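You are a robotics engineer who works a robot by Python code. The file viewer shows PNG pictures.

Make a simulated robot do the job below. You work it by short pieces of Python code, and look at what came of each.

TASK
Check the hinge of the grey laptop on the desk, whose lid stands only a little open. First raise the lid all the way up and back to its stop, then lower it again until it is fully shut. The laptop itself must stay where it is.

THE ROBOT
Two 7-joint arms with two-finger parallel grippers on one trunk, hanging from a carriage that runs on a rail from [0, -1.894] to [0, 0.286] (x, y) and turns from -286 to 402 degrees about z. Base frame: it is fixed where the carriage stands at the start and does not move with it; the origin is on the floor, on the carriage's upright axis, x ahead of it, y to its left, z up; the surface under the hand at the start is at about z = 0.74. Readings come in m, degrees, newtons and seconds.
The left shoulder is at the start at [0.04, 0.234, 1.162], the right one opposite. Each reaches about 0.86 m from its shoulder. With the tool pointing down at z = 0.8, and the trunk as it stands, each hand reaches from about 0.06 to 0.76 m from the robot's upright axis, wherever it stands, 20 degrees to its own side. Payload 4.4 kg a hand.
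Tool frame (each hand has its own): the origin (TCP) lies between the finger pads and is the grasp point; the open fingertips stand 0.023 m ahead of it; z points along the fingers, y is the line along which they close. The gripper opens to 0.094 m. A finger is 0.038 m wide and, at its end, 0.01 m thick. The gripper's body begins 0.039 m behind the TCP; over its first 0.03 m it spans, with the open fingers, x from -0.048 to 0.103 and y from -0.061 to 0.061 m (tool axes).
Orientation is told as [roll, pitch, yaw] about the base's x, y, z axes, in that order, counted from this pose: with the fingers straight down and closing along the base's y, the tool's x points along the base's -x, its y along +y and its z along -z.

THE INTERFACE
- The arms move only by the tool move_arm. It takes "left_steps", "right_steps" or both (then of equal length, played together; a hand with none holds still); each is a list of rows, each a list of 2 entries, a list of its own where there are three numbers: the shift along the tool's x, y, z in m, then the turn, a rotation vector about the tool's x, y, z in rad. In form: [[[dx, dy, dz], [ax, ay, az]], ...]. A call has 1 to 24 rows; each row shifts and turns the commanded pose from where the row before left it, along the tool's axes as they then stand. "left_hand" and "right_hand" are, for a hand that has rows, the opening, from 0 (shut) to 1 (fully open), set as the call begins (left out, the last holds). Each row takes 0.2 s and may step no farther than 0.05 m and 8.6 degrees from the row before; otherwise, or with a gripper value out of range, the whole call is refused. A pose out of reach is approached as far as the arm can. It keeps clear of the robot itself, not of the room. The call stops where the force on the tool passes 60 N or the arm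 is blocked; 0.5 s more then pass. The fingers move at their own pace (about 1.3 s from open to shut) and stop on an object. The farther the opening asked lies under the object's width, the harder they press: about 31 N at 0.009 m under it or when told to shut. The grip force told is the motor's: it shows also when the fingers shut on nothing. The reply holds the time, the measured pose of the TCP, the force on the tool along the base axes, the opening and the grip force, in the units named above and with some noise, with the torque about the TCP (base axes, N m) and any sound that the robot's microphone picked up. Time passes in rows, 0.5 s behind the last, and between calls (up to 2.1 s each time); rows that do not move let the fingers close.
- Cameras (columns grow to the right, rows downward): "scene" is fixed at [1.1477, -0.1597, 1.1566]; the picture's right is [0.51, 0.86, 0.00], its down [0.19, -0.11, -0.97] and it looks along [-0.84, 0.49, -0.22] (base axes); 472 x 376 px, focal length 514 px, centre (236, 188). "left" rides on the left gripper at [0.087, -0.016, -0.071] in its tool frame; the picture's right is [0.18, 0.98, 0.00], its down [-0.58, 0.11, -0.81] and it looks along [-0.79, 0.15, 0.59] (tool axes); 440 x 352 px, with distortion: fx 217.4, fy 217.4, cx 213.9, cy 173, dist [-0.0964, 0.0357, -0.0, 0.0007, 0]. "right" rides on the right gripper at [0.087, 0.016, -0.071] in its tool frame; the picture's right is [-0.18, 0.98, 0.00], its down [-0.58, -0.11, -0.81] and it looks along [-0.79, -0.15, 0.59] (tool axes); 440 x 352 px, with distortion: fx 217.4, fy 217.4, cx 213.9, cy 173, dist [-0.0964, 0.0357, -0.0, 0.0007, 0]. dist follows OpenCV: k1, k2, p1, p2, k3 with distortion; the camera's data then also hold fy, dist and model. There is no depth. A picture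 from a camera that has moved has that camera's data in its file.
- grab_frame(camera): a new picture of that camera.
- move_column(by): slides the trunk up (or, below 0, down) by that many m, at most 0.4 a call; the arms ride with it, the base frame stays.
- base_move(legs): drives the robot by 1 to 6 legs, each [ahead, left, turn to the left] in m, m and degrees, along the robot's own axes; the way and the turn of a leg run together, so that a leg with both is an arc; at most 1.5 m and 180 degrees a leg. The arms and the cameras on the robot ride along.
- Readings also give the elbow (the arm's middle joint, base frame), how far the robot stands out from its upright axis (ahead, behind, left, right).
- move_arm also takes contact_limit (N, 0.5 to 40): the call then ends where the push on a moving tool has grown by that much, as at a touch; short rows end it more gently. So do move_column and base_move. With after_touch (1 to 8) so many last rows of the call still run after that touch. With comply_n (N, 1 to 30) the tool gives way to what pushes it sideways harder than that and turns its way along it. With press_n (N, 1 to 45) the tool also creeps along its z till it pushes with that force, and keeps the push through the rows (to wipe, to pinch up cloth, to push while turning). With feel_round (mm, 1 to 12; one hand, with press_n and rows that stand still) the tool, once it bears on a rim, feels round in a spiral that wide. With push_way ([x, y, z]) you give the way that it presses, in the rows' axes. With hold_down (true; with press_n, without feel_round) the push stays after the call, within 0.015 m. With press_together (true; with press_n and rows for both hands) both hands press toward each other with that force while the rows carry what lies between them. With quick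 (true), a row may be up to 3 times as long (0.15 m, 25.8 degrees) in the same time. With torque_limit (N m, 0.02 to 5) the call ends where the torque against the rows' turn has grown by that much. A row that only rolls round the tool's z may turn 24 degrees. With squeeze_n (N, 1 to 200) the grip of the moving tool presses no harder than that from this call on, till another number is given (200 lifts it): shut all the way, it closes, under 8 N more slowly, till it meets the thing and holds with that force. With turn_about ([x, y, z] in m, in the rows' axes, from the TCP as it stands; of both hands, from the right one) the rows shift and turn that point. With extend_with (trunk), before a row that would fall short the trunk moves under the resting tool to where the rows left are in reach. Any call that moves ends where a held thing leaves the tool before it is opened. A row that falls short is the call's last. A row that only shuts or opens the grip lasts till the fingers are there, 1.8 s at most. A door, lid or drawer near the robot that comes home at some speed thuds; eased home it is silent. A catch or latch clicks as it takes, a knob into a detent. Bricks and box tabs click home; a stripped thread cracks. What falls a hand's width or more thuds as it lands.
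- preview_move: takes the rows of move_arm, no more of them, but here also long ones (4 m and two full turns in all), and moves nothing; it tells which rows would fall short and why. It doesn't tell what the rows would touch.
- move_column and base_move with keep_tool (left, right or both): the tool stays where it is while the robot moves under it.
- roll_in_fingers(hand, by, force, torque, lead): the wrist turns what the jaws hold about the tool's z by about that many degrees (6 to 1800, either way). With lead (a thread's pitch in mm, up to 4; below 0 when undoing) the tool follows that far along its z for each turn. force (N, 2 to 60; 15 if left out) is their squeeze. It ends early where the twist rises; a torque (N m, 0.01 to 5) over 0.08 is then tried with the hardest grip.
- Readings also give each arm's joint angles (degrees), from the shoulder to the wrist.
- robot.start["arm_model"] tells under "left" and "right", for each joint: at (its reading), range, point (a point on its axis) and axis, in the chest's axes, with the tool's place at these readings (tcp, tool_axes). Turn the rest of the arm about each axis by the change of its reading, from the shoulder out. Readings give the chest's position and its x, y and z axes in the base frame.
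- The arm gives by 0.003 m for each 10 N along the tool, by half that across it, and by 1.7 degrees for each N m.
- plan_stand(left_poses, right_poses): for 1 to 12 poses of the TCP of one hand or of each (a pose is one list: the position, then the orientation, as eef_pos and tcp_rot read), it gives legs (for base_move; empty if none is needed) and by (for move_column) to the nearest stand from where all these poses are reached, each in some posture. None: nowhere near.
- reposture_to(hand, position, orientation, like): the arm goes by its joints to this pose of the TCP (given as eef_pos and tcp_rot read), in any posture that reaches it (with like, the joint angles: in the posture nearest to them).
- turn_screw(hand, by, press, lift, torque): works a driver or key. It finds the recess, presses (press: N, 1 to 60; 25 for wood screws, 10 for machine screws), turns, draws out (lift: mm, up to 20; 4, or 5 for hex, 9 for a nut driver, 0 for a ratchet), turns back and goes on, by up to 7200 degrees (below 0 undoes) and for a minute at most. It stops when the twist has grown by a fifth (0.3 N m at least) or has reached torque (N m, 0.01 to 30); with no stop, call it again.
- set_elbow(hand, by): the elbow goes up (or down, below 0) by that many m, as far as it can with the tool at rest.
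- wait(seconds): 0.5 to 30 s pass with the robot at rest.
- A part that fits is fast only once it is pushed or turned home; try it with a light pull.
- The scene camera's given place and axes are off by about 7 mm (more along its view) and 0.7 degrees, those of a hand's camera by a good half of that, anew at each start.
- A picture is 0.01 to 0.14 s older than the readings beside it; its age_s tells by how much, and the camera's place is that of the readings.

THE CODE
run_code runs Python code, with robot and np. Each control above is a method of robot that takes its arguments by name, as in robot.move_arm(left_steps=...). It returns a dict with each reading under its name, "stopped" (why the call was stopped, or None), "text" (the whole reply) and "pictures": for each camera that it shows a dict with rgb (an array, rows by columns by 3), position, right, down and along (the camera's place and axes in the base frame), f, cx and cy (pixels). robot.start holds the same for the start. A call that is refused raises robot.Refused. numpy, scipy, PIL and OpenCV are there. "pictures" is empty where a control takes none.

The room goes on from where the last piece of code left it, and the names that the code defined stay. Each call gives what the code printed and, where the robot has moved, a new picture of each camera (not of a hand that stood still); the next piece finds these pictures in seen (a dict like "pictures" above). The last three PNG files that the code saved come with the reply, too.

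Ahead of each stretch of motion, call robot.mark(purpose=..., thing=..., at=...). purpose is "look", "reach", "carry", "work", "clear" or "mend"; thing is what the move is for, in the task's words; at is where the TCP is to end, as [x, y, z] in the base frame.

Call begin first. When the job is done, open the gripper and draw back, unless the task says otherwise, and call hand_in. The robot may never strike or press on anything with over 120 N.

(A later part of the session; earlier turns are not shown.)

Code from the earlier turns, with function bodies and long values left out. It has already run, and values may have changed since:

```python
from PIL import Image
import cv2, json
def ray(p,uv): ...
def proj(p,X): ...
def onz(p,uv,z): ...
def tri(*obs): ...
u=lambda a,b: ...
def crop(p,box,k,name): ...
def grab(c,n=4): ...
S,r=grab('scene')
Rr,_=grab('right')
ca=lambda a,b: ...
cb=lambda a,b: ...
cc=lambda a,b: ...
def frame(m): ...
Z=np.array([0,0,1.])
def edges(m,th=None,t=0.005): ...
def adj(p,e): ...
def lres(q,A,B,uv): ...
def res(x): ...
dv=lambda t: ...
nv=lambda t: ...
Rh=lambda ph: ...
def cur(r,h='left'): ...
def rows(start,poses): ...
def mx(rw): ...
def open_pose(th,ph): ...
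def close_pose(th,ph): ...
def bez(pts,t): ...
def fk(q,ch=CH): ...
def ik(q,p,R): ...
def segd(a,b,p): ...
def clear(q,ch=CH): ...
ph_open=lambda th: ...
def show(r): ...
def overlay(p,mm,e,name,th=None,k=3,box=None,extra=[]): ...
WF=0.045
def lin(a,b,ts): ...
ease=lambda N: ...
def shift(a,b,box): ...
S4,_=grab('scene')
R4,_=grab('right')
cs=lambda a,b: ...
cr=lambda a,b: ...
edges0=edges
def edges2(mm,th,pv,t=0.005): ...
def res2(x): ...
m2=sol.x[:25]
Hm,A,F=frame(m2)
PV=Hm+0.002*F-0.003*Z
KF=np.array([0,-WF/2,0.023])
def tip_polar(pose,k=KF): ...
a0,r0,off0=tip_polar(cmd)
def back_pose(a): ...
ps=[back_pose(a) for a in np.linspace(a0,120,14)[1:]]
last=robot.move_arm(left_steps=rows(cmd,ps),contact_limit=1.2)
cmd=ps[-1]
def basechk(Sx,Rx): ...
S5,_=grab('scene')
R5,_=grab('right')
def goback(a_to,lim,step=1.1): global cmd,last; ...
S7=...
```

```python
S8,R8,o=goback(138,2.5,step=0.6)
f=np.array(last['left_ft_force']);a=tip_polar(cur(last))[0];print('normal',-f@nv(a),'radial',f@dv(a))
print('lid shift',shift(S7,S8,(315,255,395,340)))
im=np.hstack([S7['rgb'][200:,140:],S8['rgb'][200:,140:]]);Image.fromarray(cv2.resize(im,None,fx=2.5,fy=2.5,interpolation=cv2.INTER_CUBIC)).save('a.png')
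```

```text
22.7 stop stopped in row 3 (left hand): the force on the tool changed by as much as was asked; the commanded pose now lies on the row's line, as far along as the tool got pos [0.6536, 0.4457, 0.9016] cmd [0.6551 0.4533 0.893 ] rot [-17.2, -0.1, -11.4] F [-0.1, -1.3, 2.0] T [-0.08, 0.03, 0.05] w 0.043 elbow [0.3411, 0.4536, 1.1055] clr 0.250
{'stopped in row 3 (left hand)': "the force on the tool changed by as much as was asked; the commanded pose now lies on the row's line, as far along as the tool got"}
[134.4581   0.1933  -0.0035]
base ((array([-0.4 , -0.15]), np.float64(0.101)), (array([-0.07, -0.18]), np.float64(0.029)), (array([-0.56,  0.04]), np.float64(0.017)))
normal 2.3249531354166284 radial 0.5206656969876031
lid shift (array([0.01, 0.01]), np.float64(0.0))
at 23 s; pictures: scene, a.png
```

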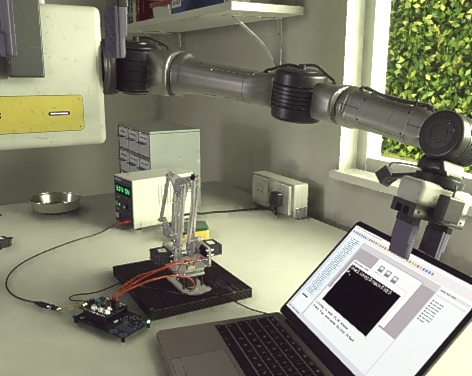

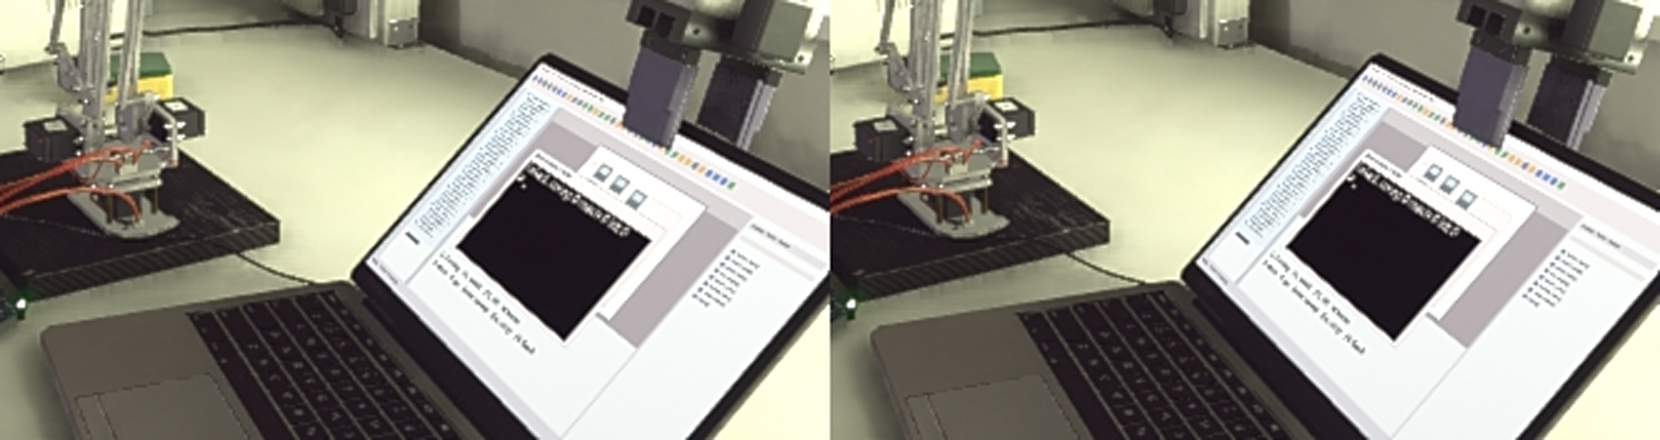

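```python
LR=0.2105;NO=0.006;OV=0.021
cmd=cur(last)
print('edge in tool',cmd[1].T@(PV+LR*dv(134)+NO*nv(134)-cmd[0]))
ph_close=lambda th:np.interp(th,[0,35,100,134],[90,90,100,107])
def close_pose(th):
    ph=ph_close(th);R=Rh(ph)
    if ph<=th: c=PV+LR*dv(th)+NO*nv(th);k=np.array([0,WF/2,0.023-OV])
    else: c=PV+(LR-OV)*dv(th)+NO*nv(th);k=np.array([0,WF/2,0.023])
    return c+A*(-0.002)-R@k,R
q=last['left_joint angles'];tl=(134,120,100,80,60,45,30,20,10,0,-2)
for t in tl:
    p,R=close_pose(t);q=ik(q,p,R);print(t,p,fk(q)[2][3],'%.3f'%clear(q))
print(robot.preview_move(left_steps=rows(cmd,[close_pose(t) for t in tl]))['text'])
```

```text
edge in tool [-0.0034 -0.0108  0.0097]
134 [0.6484 0.412  0.9041] [0.3347 0.463  1.111 ] 0.259
120 [0.6406 0.3723 0.935 ] [0.3293 0.473  1.1291] 0.272
100 [0.6273 0.3051 0.9604] [0.3356 0.4668 1.1455] 0.274
80 [0.6143 0.2392 0.9615] [0.3514 0.4455 1.15  ] 0.254
60 [0.602  0.1765 0.9399] [0.3711 0.4127 1.1434] 0.221
45 [0.594  0.1361 0.9101] [0.3844 0.3836 1.1307] 0.194
30 [0.5878 0.1047 0.8713] [0.393  0.3555 1.1111] 0.167
20 [0.5849 0.0901 0.8418] [0.3952 0.3404 1.0944] 0.149
10 [0.5831 0.0807 0.8101] [0.3951 0.3271 1.0765] 0.131
0 [0.5823 0.0768 0.7773] [0.393  0.3156 1.0578] 0.115
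-2 [0.5823 0.0767 0.7707] [0.3923 0.3136 1.0541] 0.112
every row is in reach
at 23 s; pictures: scene
```

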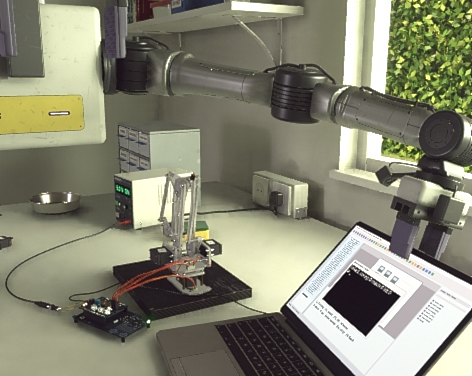

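```python
ps=lin(cmd,close_pose(134),[0.25,0.65,1.0])
w=np.array([2.5,3.5,4.5,5.5]+[6]*13+[5.5,4.5,3.5,2.]);ths=134-np.cumsum(w)/w.sum()*(134-25)
ps+=[close_pose(t) for t in ths];print(len(ps),mx(rows(cmd,ps)))
robot.mark(purpose='work',thing="laptop lid (lower it until shut)",at=close_pose(0)[0].round(3).tolist())
last=robot.move_arm(left_steps=rows(cmd,ps));cmd=ps[-1];show(last)
S9,_=grab('scene');R9,_=grab('right');L9,_=grab('left')
edges=lambda mm,th=None: edges0(mm) if th is None else edges2(mm,th,[0.002,-0.003])
overlay(S9,m2,m2[7:13],'a.png',th=np.radians(25),k=4,box=(60,60,370,376));overlay(L9,m2,m2[19:25],'b.png',th=np.radians(25))
```

```text
24 (np.float64(0.021955234516597408), np.float64(1.229653505237715))
27.7 stop None pos [0.5862, 0.0972, 0.8549] cmd [0.5862 0.0967 0.8568] rot [0.2, -0.2, -11.1] F [0.2, -0.1, 0.1] T [0.06, 0.01, 0.0] w 0.0425 elbow [0.394, 0.3476, 1.0975] clr 0.156
{}
at 28 s; pictures: scene, left, a.png, b.png
```

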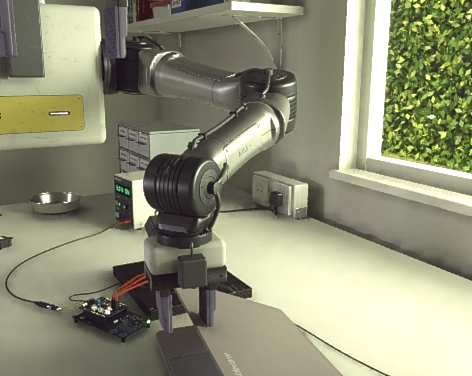

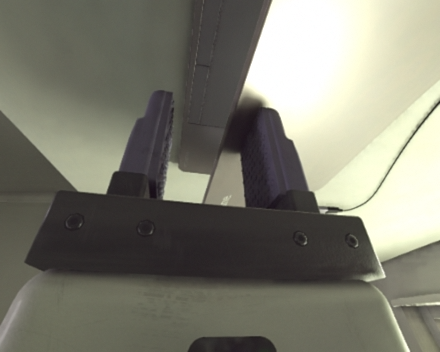

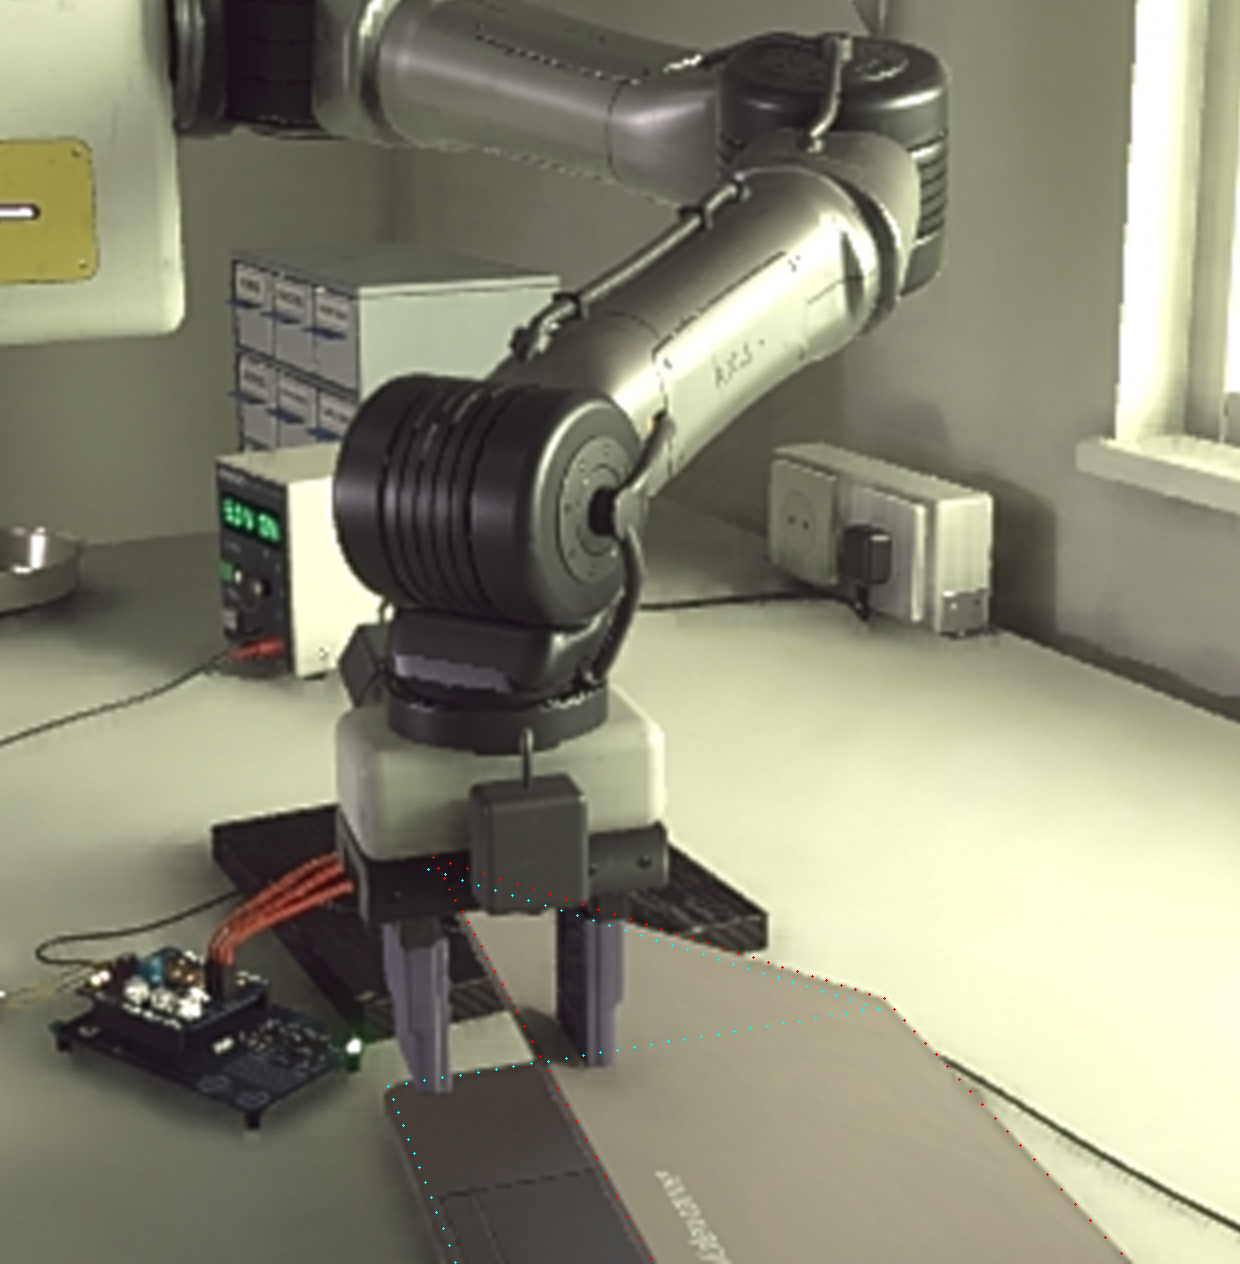

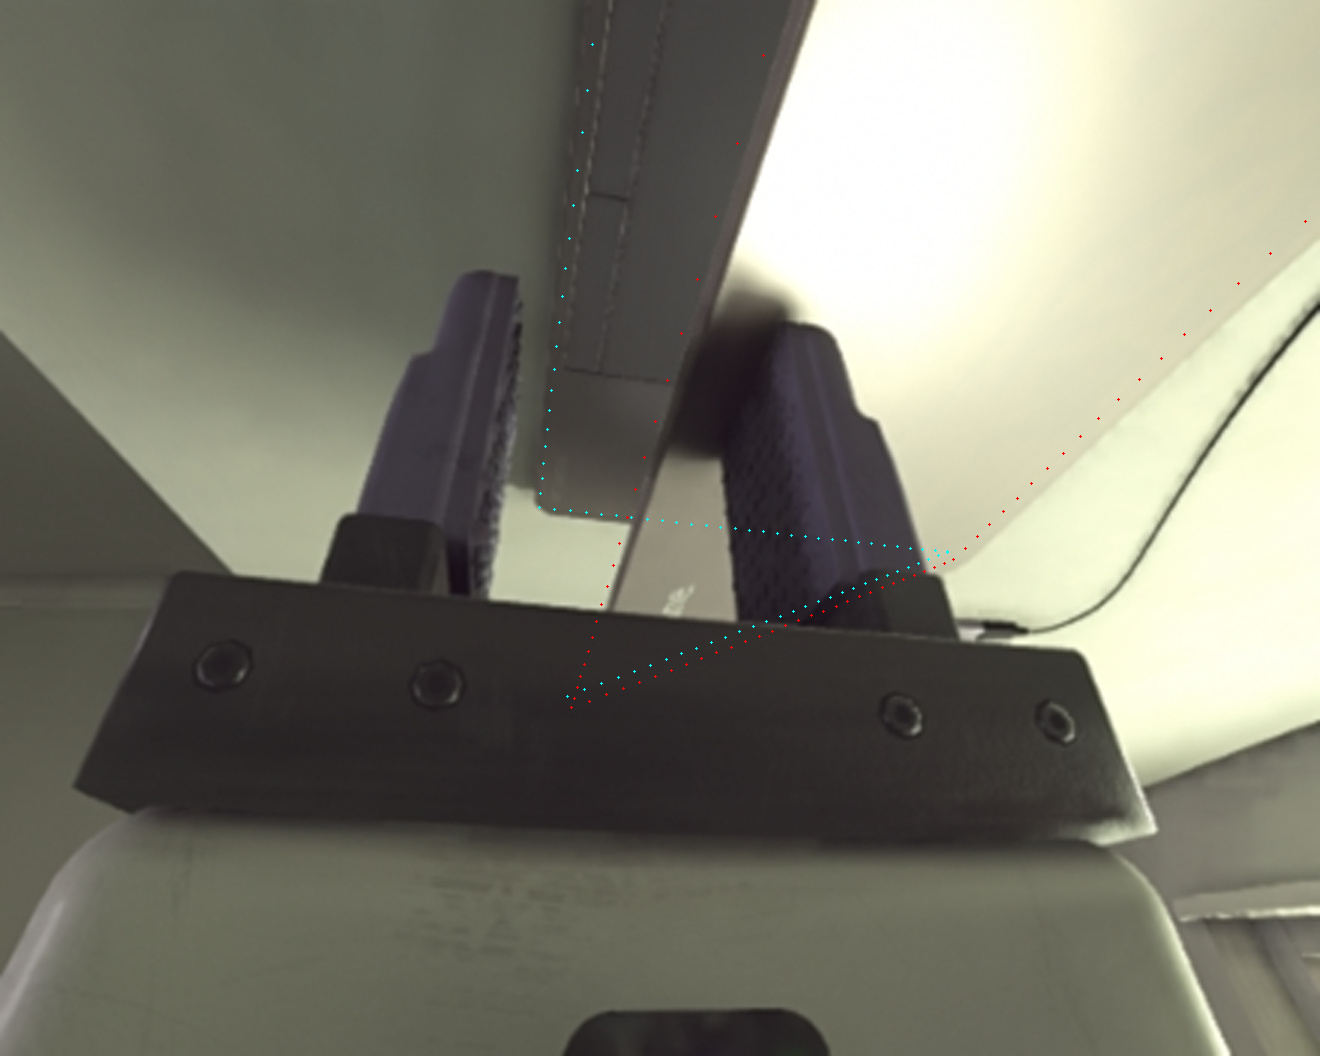

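```python
q=last['left_joint angles']
for t in (20,10,0,-1): q=ik(q,*close_pose(t))
pts=fk(q)[2];print(pts)
Sa=adj(S,m2[7:13])
print('foot',[onz(Sa,cs(*v),.77) for v in[(235,630),(170,600),(290,625)]])
for uv in [cs(150,170),cs(252,175),cs(282,190)]:
    o,d=ray(Sa,uv)
    print([(x,round(min(segd(pts[2],pts[3],X),segd(pts[3],pts[4],X),segd(pts[4],pts[5],X)),3)) for x in(.27,.3,.33,.36,.39) for X in[o+d*(x-o[0])/d[0]]])
```

```text
[[0.0409 0.1612 1.1607]
 [0.0409 0.2342 1.1607]
 [0.1441 0.2672 1.1314]
 [0.392  0.315  1.0541]
 [0.4699 0.2512 1.013 ]
 [0.5824 0.0767 0.9361]
 [0.5824 0.0767 0.8811]]
foot [array([0.3505, 0.2038, 0.77  ]), array([0.3047, 0.1917, 0.77  ]), array([0.3579, 0.2278, 0.77  ])]
[(0.27, np.float64(0.152)), (0.3, np.float64(0.152)), (0.33, np.float64(0.155)), (0.36, np.float64(0.14)), (0.39, np.float64(0.12))]
[(0.27, np.float64(0.134)), (0.3, np.float64(0.127)), (0.33, np.float64(0.125)), (0.36, np.float64(0.113)), (0.39, np.float64(0.098))]
[(0.27, np.float64(0.138)), (0.3, np.float64(0.128)), (0.33, np.float64(0.123)), (0.36, np.float64(0.11)), (0.39, np.float64(0.093))]
at 28 s; pictures: none, as the robot has not moved
```

```python
ths=list(np.linspace(25,3.5,15)[1:])+list(np.linspace(3.5,-2.8,11)[1:])
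ps=[close_pose(t) for t in ths]
last=robot.move_arm(left_steps=rows(cmd,ps),contact_limit=6);cmd=ps[-1];show(last);print(last['text'])
S10,_=grab('scene');R10,_=grab('right');L10,_=grab('left')
crop(S10,(120,270,360,376),6,'a.png');crop(L10,(60,0,360,220),4,'b.png');crop(R10,(240,0,420,100),7,'c.png')
```

```text
32.4 stop stopped in row 21 (left hand): the force on the tool changed by as much as was asked; the commanded pose now lies on the row's line, as far along as the tool got pos [0.5844, 0.0773, 0.778] cmd [0.5823 0.0768 0.768 ] rot [0.2, -0.2, -11.0] F [0.0, -0.4, 0.5] T [0.02, 0.01, 0.03] w 0.0424 elbow [0.3934, 0.3175, 1.0595] clr 0.116
{'stopped in row 21 (left hand)': "the force on the tool changed by as much as was asked; the commanded pose now lies on the row's line, as far along as the tool got"}
time_s: 32.4
left_eef_pos: [0.5844, 0.0773, 0.778]
left_tcp_rot: [0.2, -0.2, -11.0]
left_ft_force: [0.0, -0.4, 0.5]
left_wrist_torque: [0.02, 0.01, 0.03]
left_gripper_width: 0.0424
left_finger_force: 0.1
left_joint angles: [75.0, 17.2, -101.9, 71.3, 80.7, -70.2, 46.3]
left_elbow: [0.3934, 0.3175, 1.0595]
right_eef_pos: [0.5928, -0.0351, 1.1885]
right_tcp_rot: [0.0, 0.0, 0.1]
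right_ft_force: [-0.1, 0.7, 0.0]
right_wrist_torque: [0.03, 0.0, 0.0]
right_gripper_width: 0.0942
right_finger_force: 0.0
right_joint angles: [96.5, 9.5, -66.1, 67.0, 86.1, -115.5, 58.1]
right_elbow: [0.4113, -0.2704, 1.211]
left joints allow a turn about the tool's z of: [210.0, -130.0]
trunk travel left (down, up): [-0.294, 0.476]
robot x, y, heading: [-0.0025, 0.0001, -0.1]
stands out: [0.646, 0.094, 0.393, 0.35]
chest position: [0.0009, -0.0002, 1.1577]
chest axes: [[1.0, 0.0, 0.0], [0.0, 1.0, 0.0], [0.0, 0.0, 1.0]]
stopped in row 21 (left hand): the force on the tool changed by as much as was asked; the commanded pose now lies on the row's line, as far along as the tool got
at 32 s; pictures: scene, left, a.png, b.png, c.png
```

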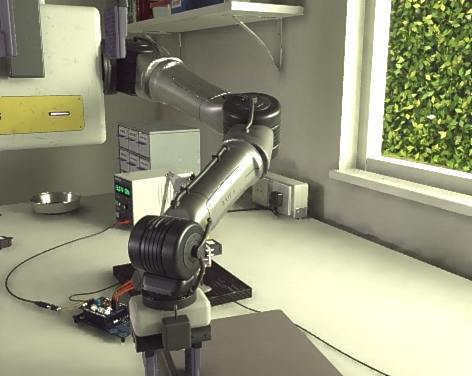

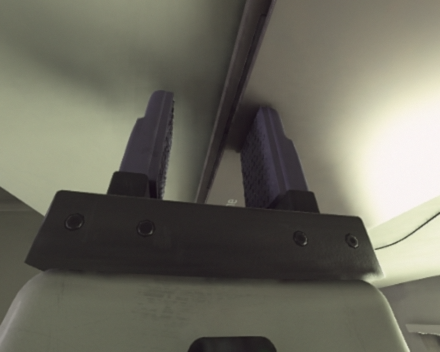

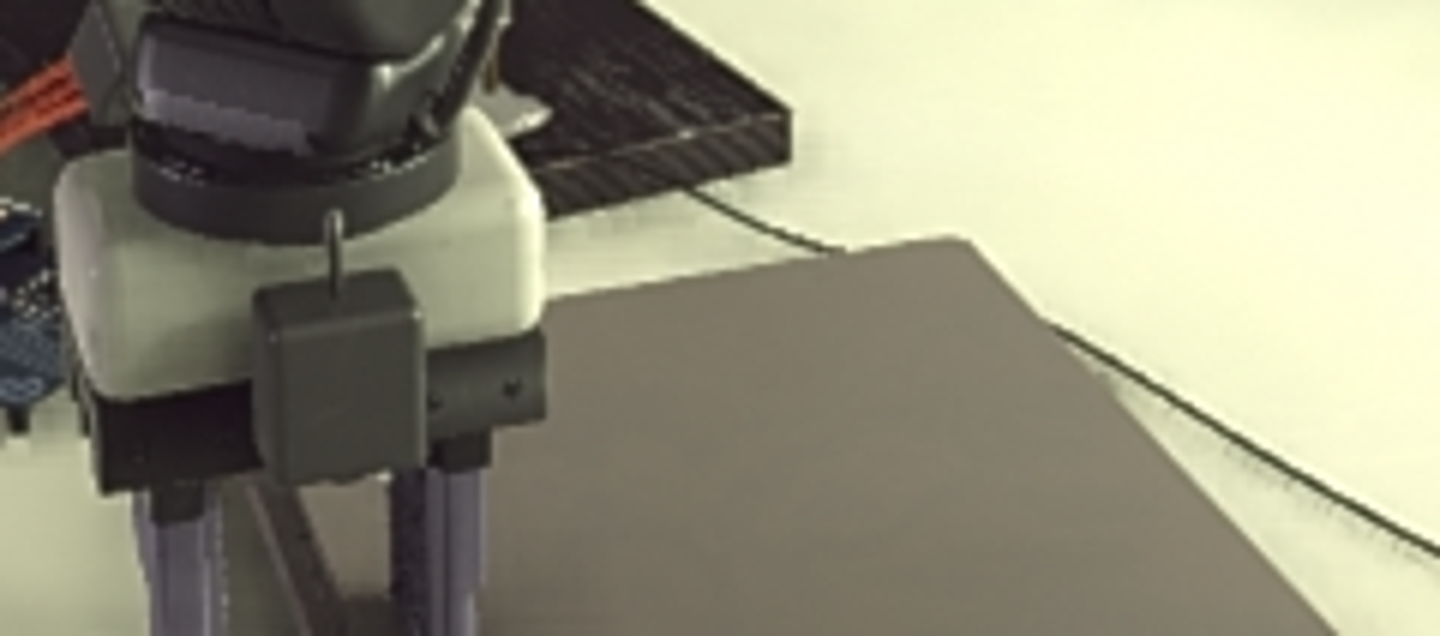

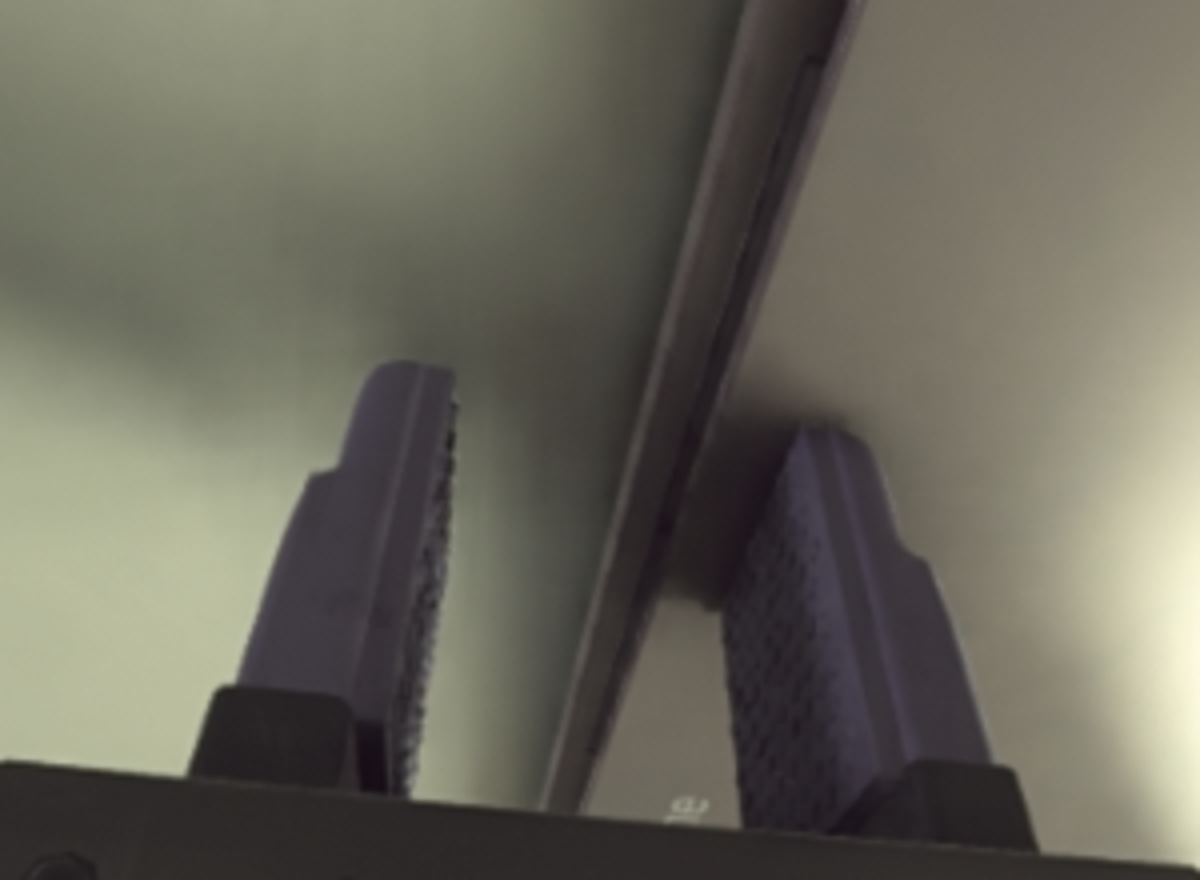

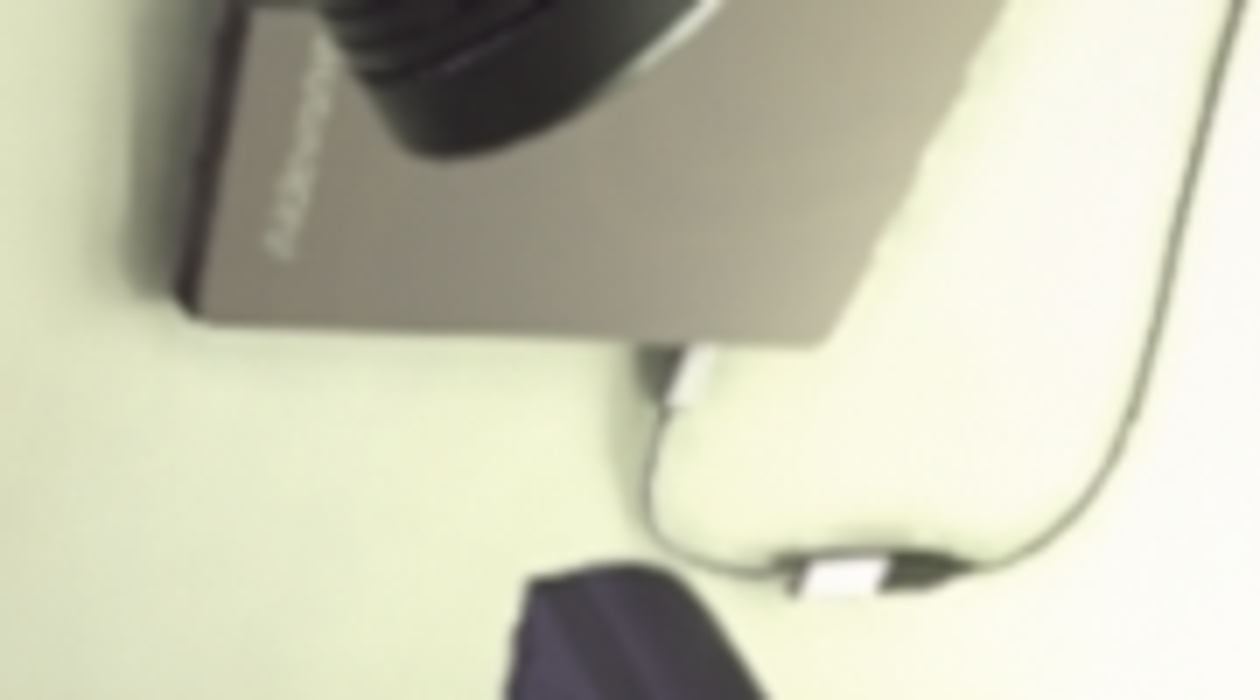

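```python
cmd=cur(last);end=np.array([0.565,0.27,0.99])
robot.mark(purpose='clear',thing="laptop lid",at=end.tolist())
ps=[(bez([cmd[0],cmd[0]+[0,0,0.13],end],t),cmd[1]) for t in ease(13)]
last=robot.move_arm(left_steps=rows(cmd,ps),left_hand=1.0);cmd=ps[-1];show(last)
S11,_=grab('scene');R11,_=grab('right')
def edge_line(p,xs,y0):
    g=p['rgb'].astype(float).mean(2);out=[]
    for x in xs:
        yc=int(round(y0(x)));ys=np.arange(yc-5,yc+5);d=np.clip(g[ys,x]-g[ys+1,x],0,None)**2;out.append((d*(ys+.5)).sum()/d.sum())
    return np.polyfit(xs,out,1)
xs=np.arange(172,250)
for p,dy in((S4,0),(S11,-3)):
    c=edge_line(p,xs,lambda x:330-0.158*(x-160)+dy);print(c,np.polyval(c,[170,275]))
print('board',shift(S,S11,(72,295,152,340)),'toy',shift(S,S11,(160,172,205,255)))
im=np.vstack([S['rgb'][160:,50:370],S11['rgb'][160:,50:370]]);Image.fromarray(cv2.resize(im,None,fx=3.5,fy=3.5,interpolation=cv2.INTER_CUBIC)).save('a.png')
im=np.vstack([Rr['rgb'][:90,240:420],R11['rgb'][:90,240:420]]);Image.fromarray(cv2.resize(im,None,fx=6,fy=6,interpolation=cv2.INTER_CUBIC)).save('b.png')
crop(S11,(145,310,225,376),14,'c.png')
```

```text
35.5 stop None pos [0.5659, 0.2694, 0.9915] cmd [0.565 0.27  0.99 ] rot [0.1, -0.3, -11.0] F [0.4, 0.1, 0.6] T [0.0, 0.0, 0.0] w 0.0935 elbow [0.3197, 0.4837, 1.1704] clr 0.263
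{}
[ -0.1521 354.0437] [328.1842 312.2121]
[ -0.1575 352.4157] [325.6336 309.0917]
board (array([-0.13, -0.1 ]), np.float64(0.159)) toy (array([0., 0.]), np.float64(0.001))
at 35 s; pictures: scene, left, a.png, b.png, c.png
```

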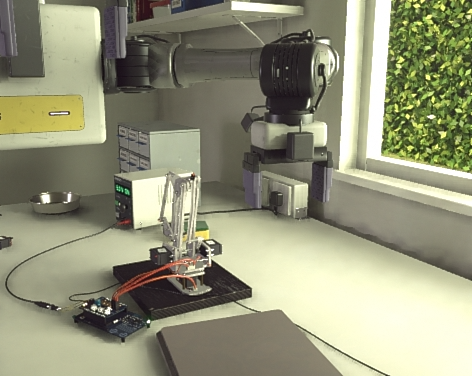

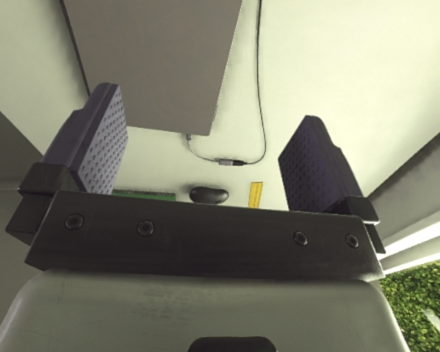

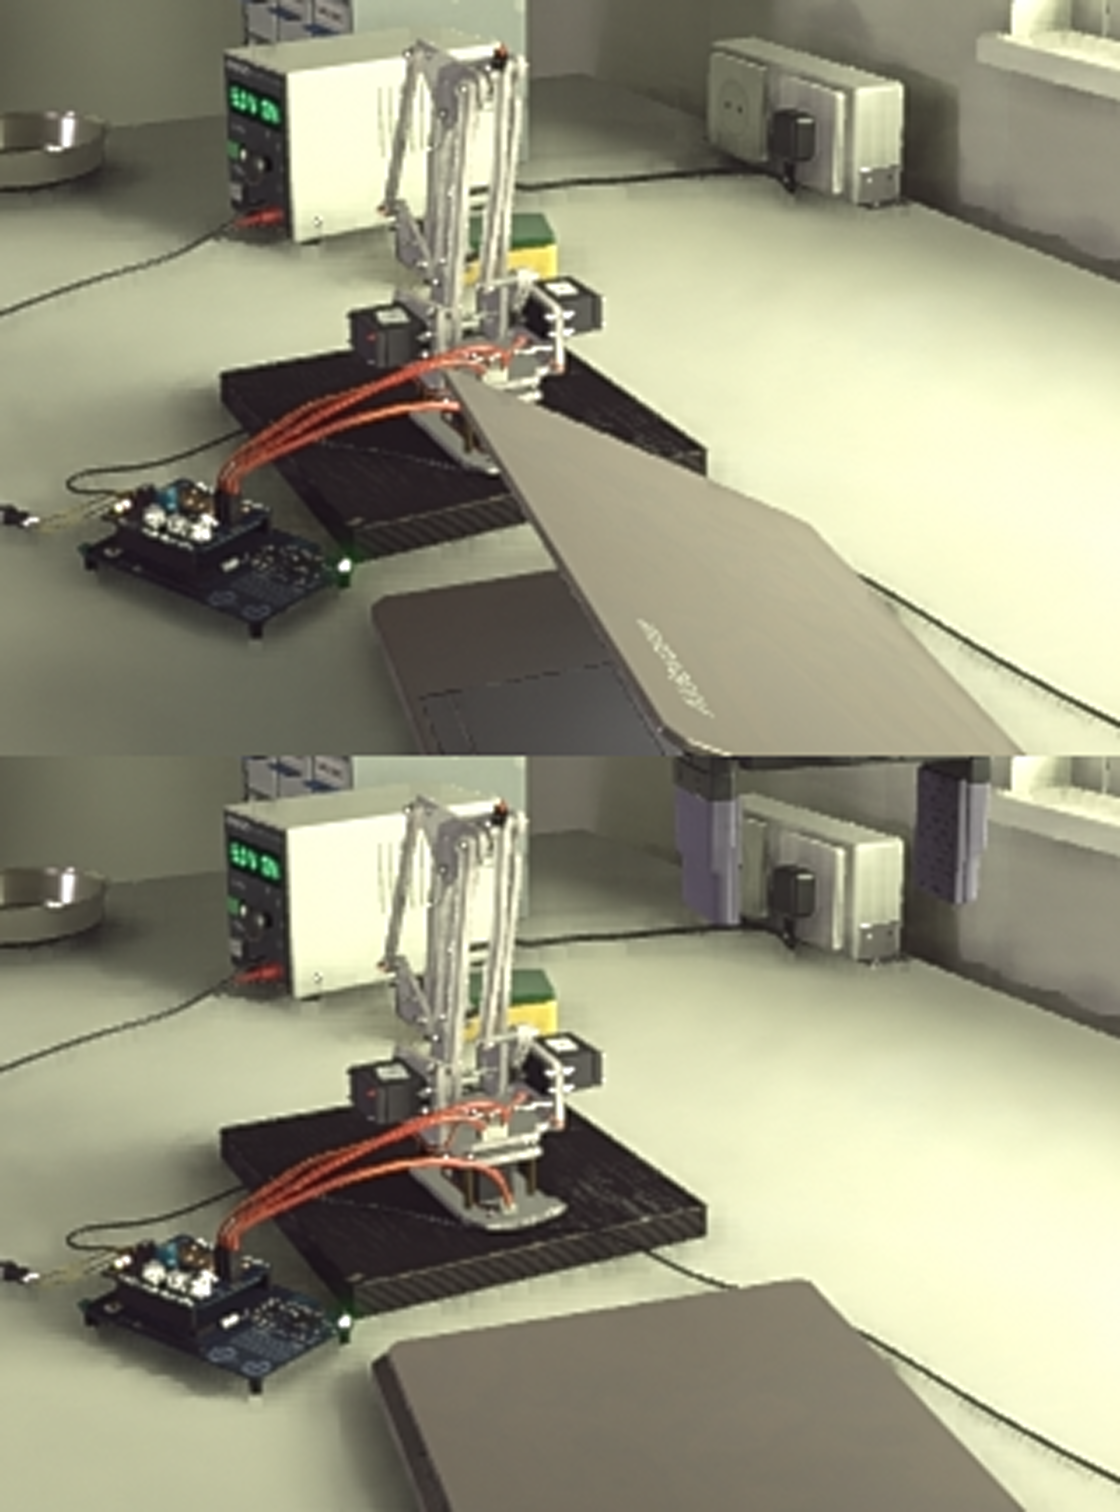

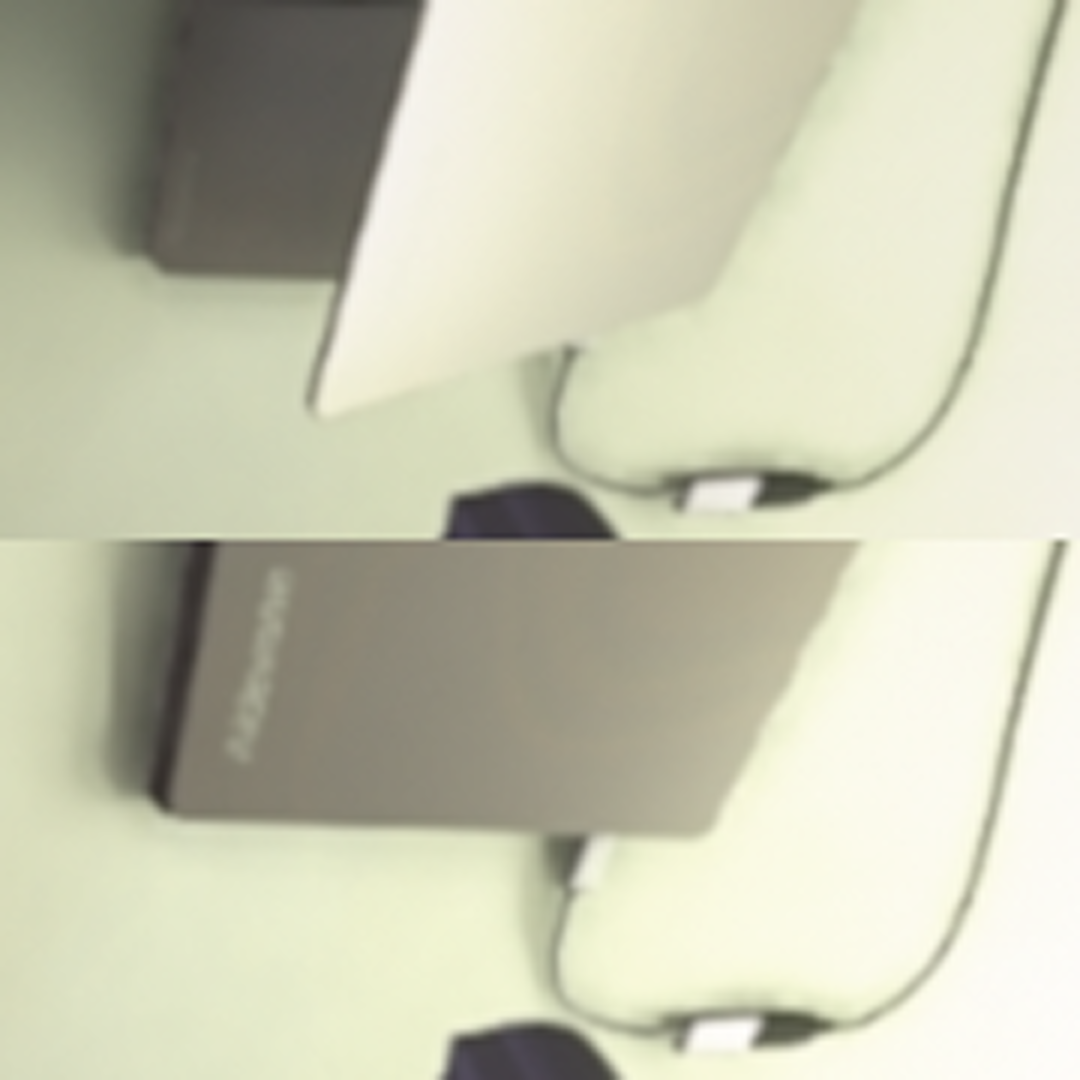

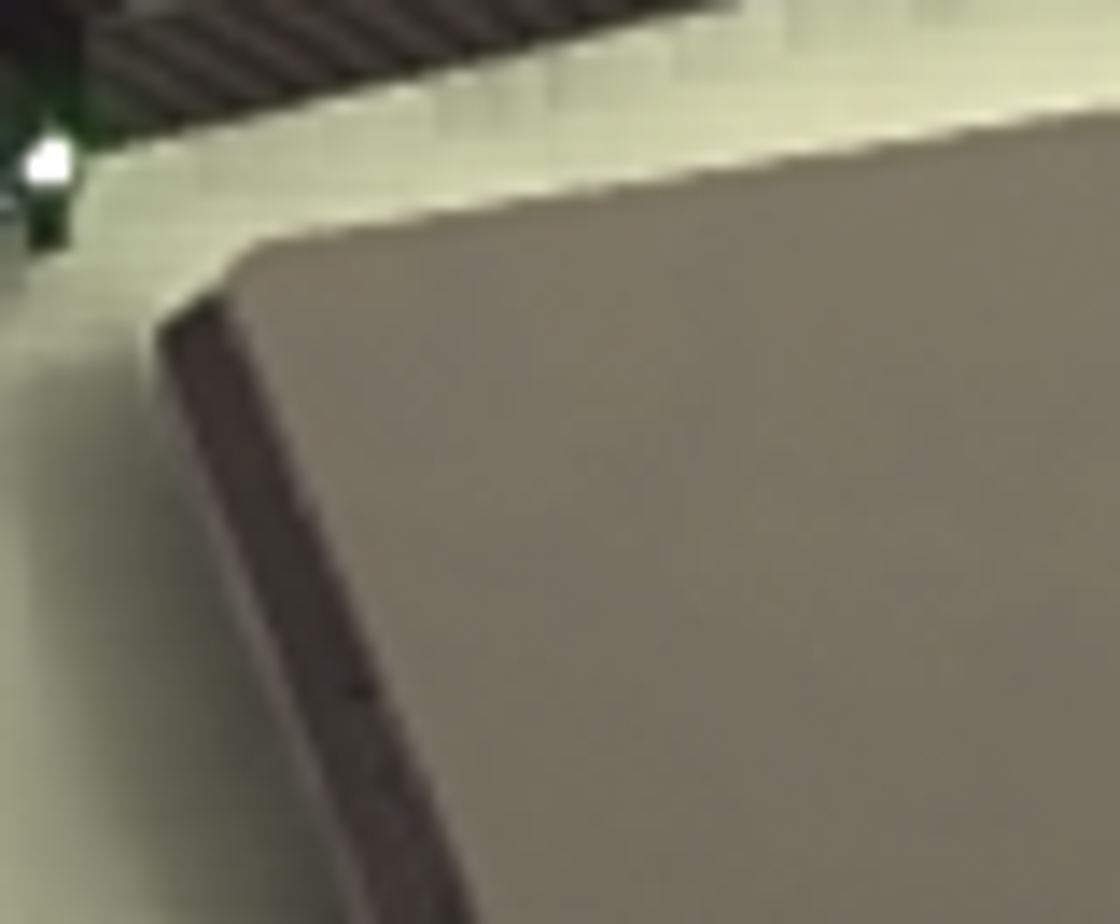

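Request:
hand_in()

```text
Handed in.
```

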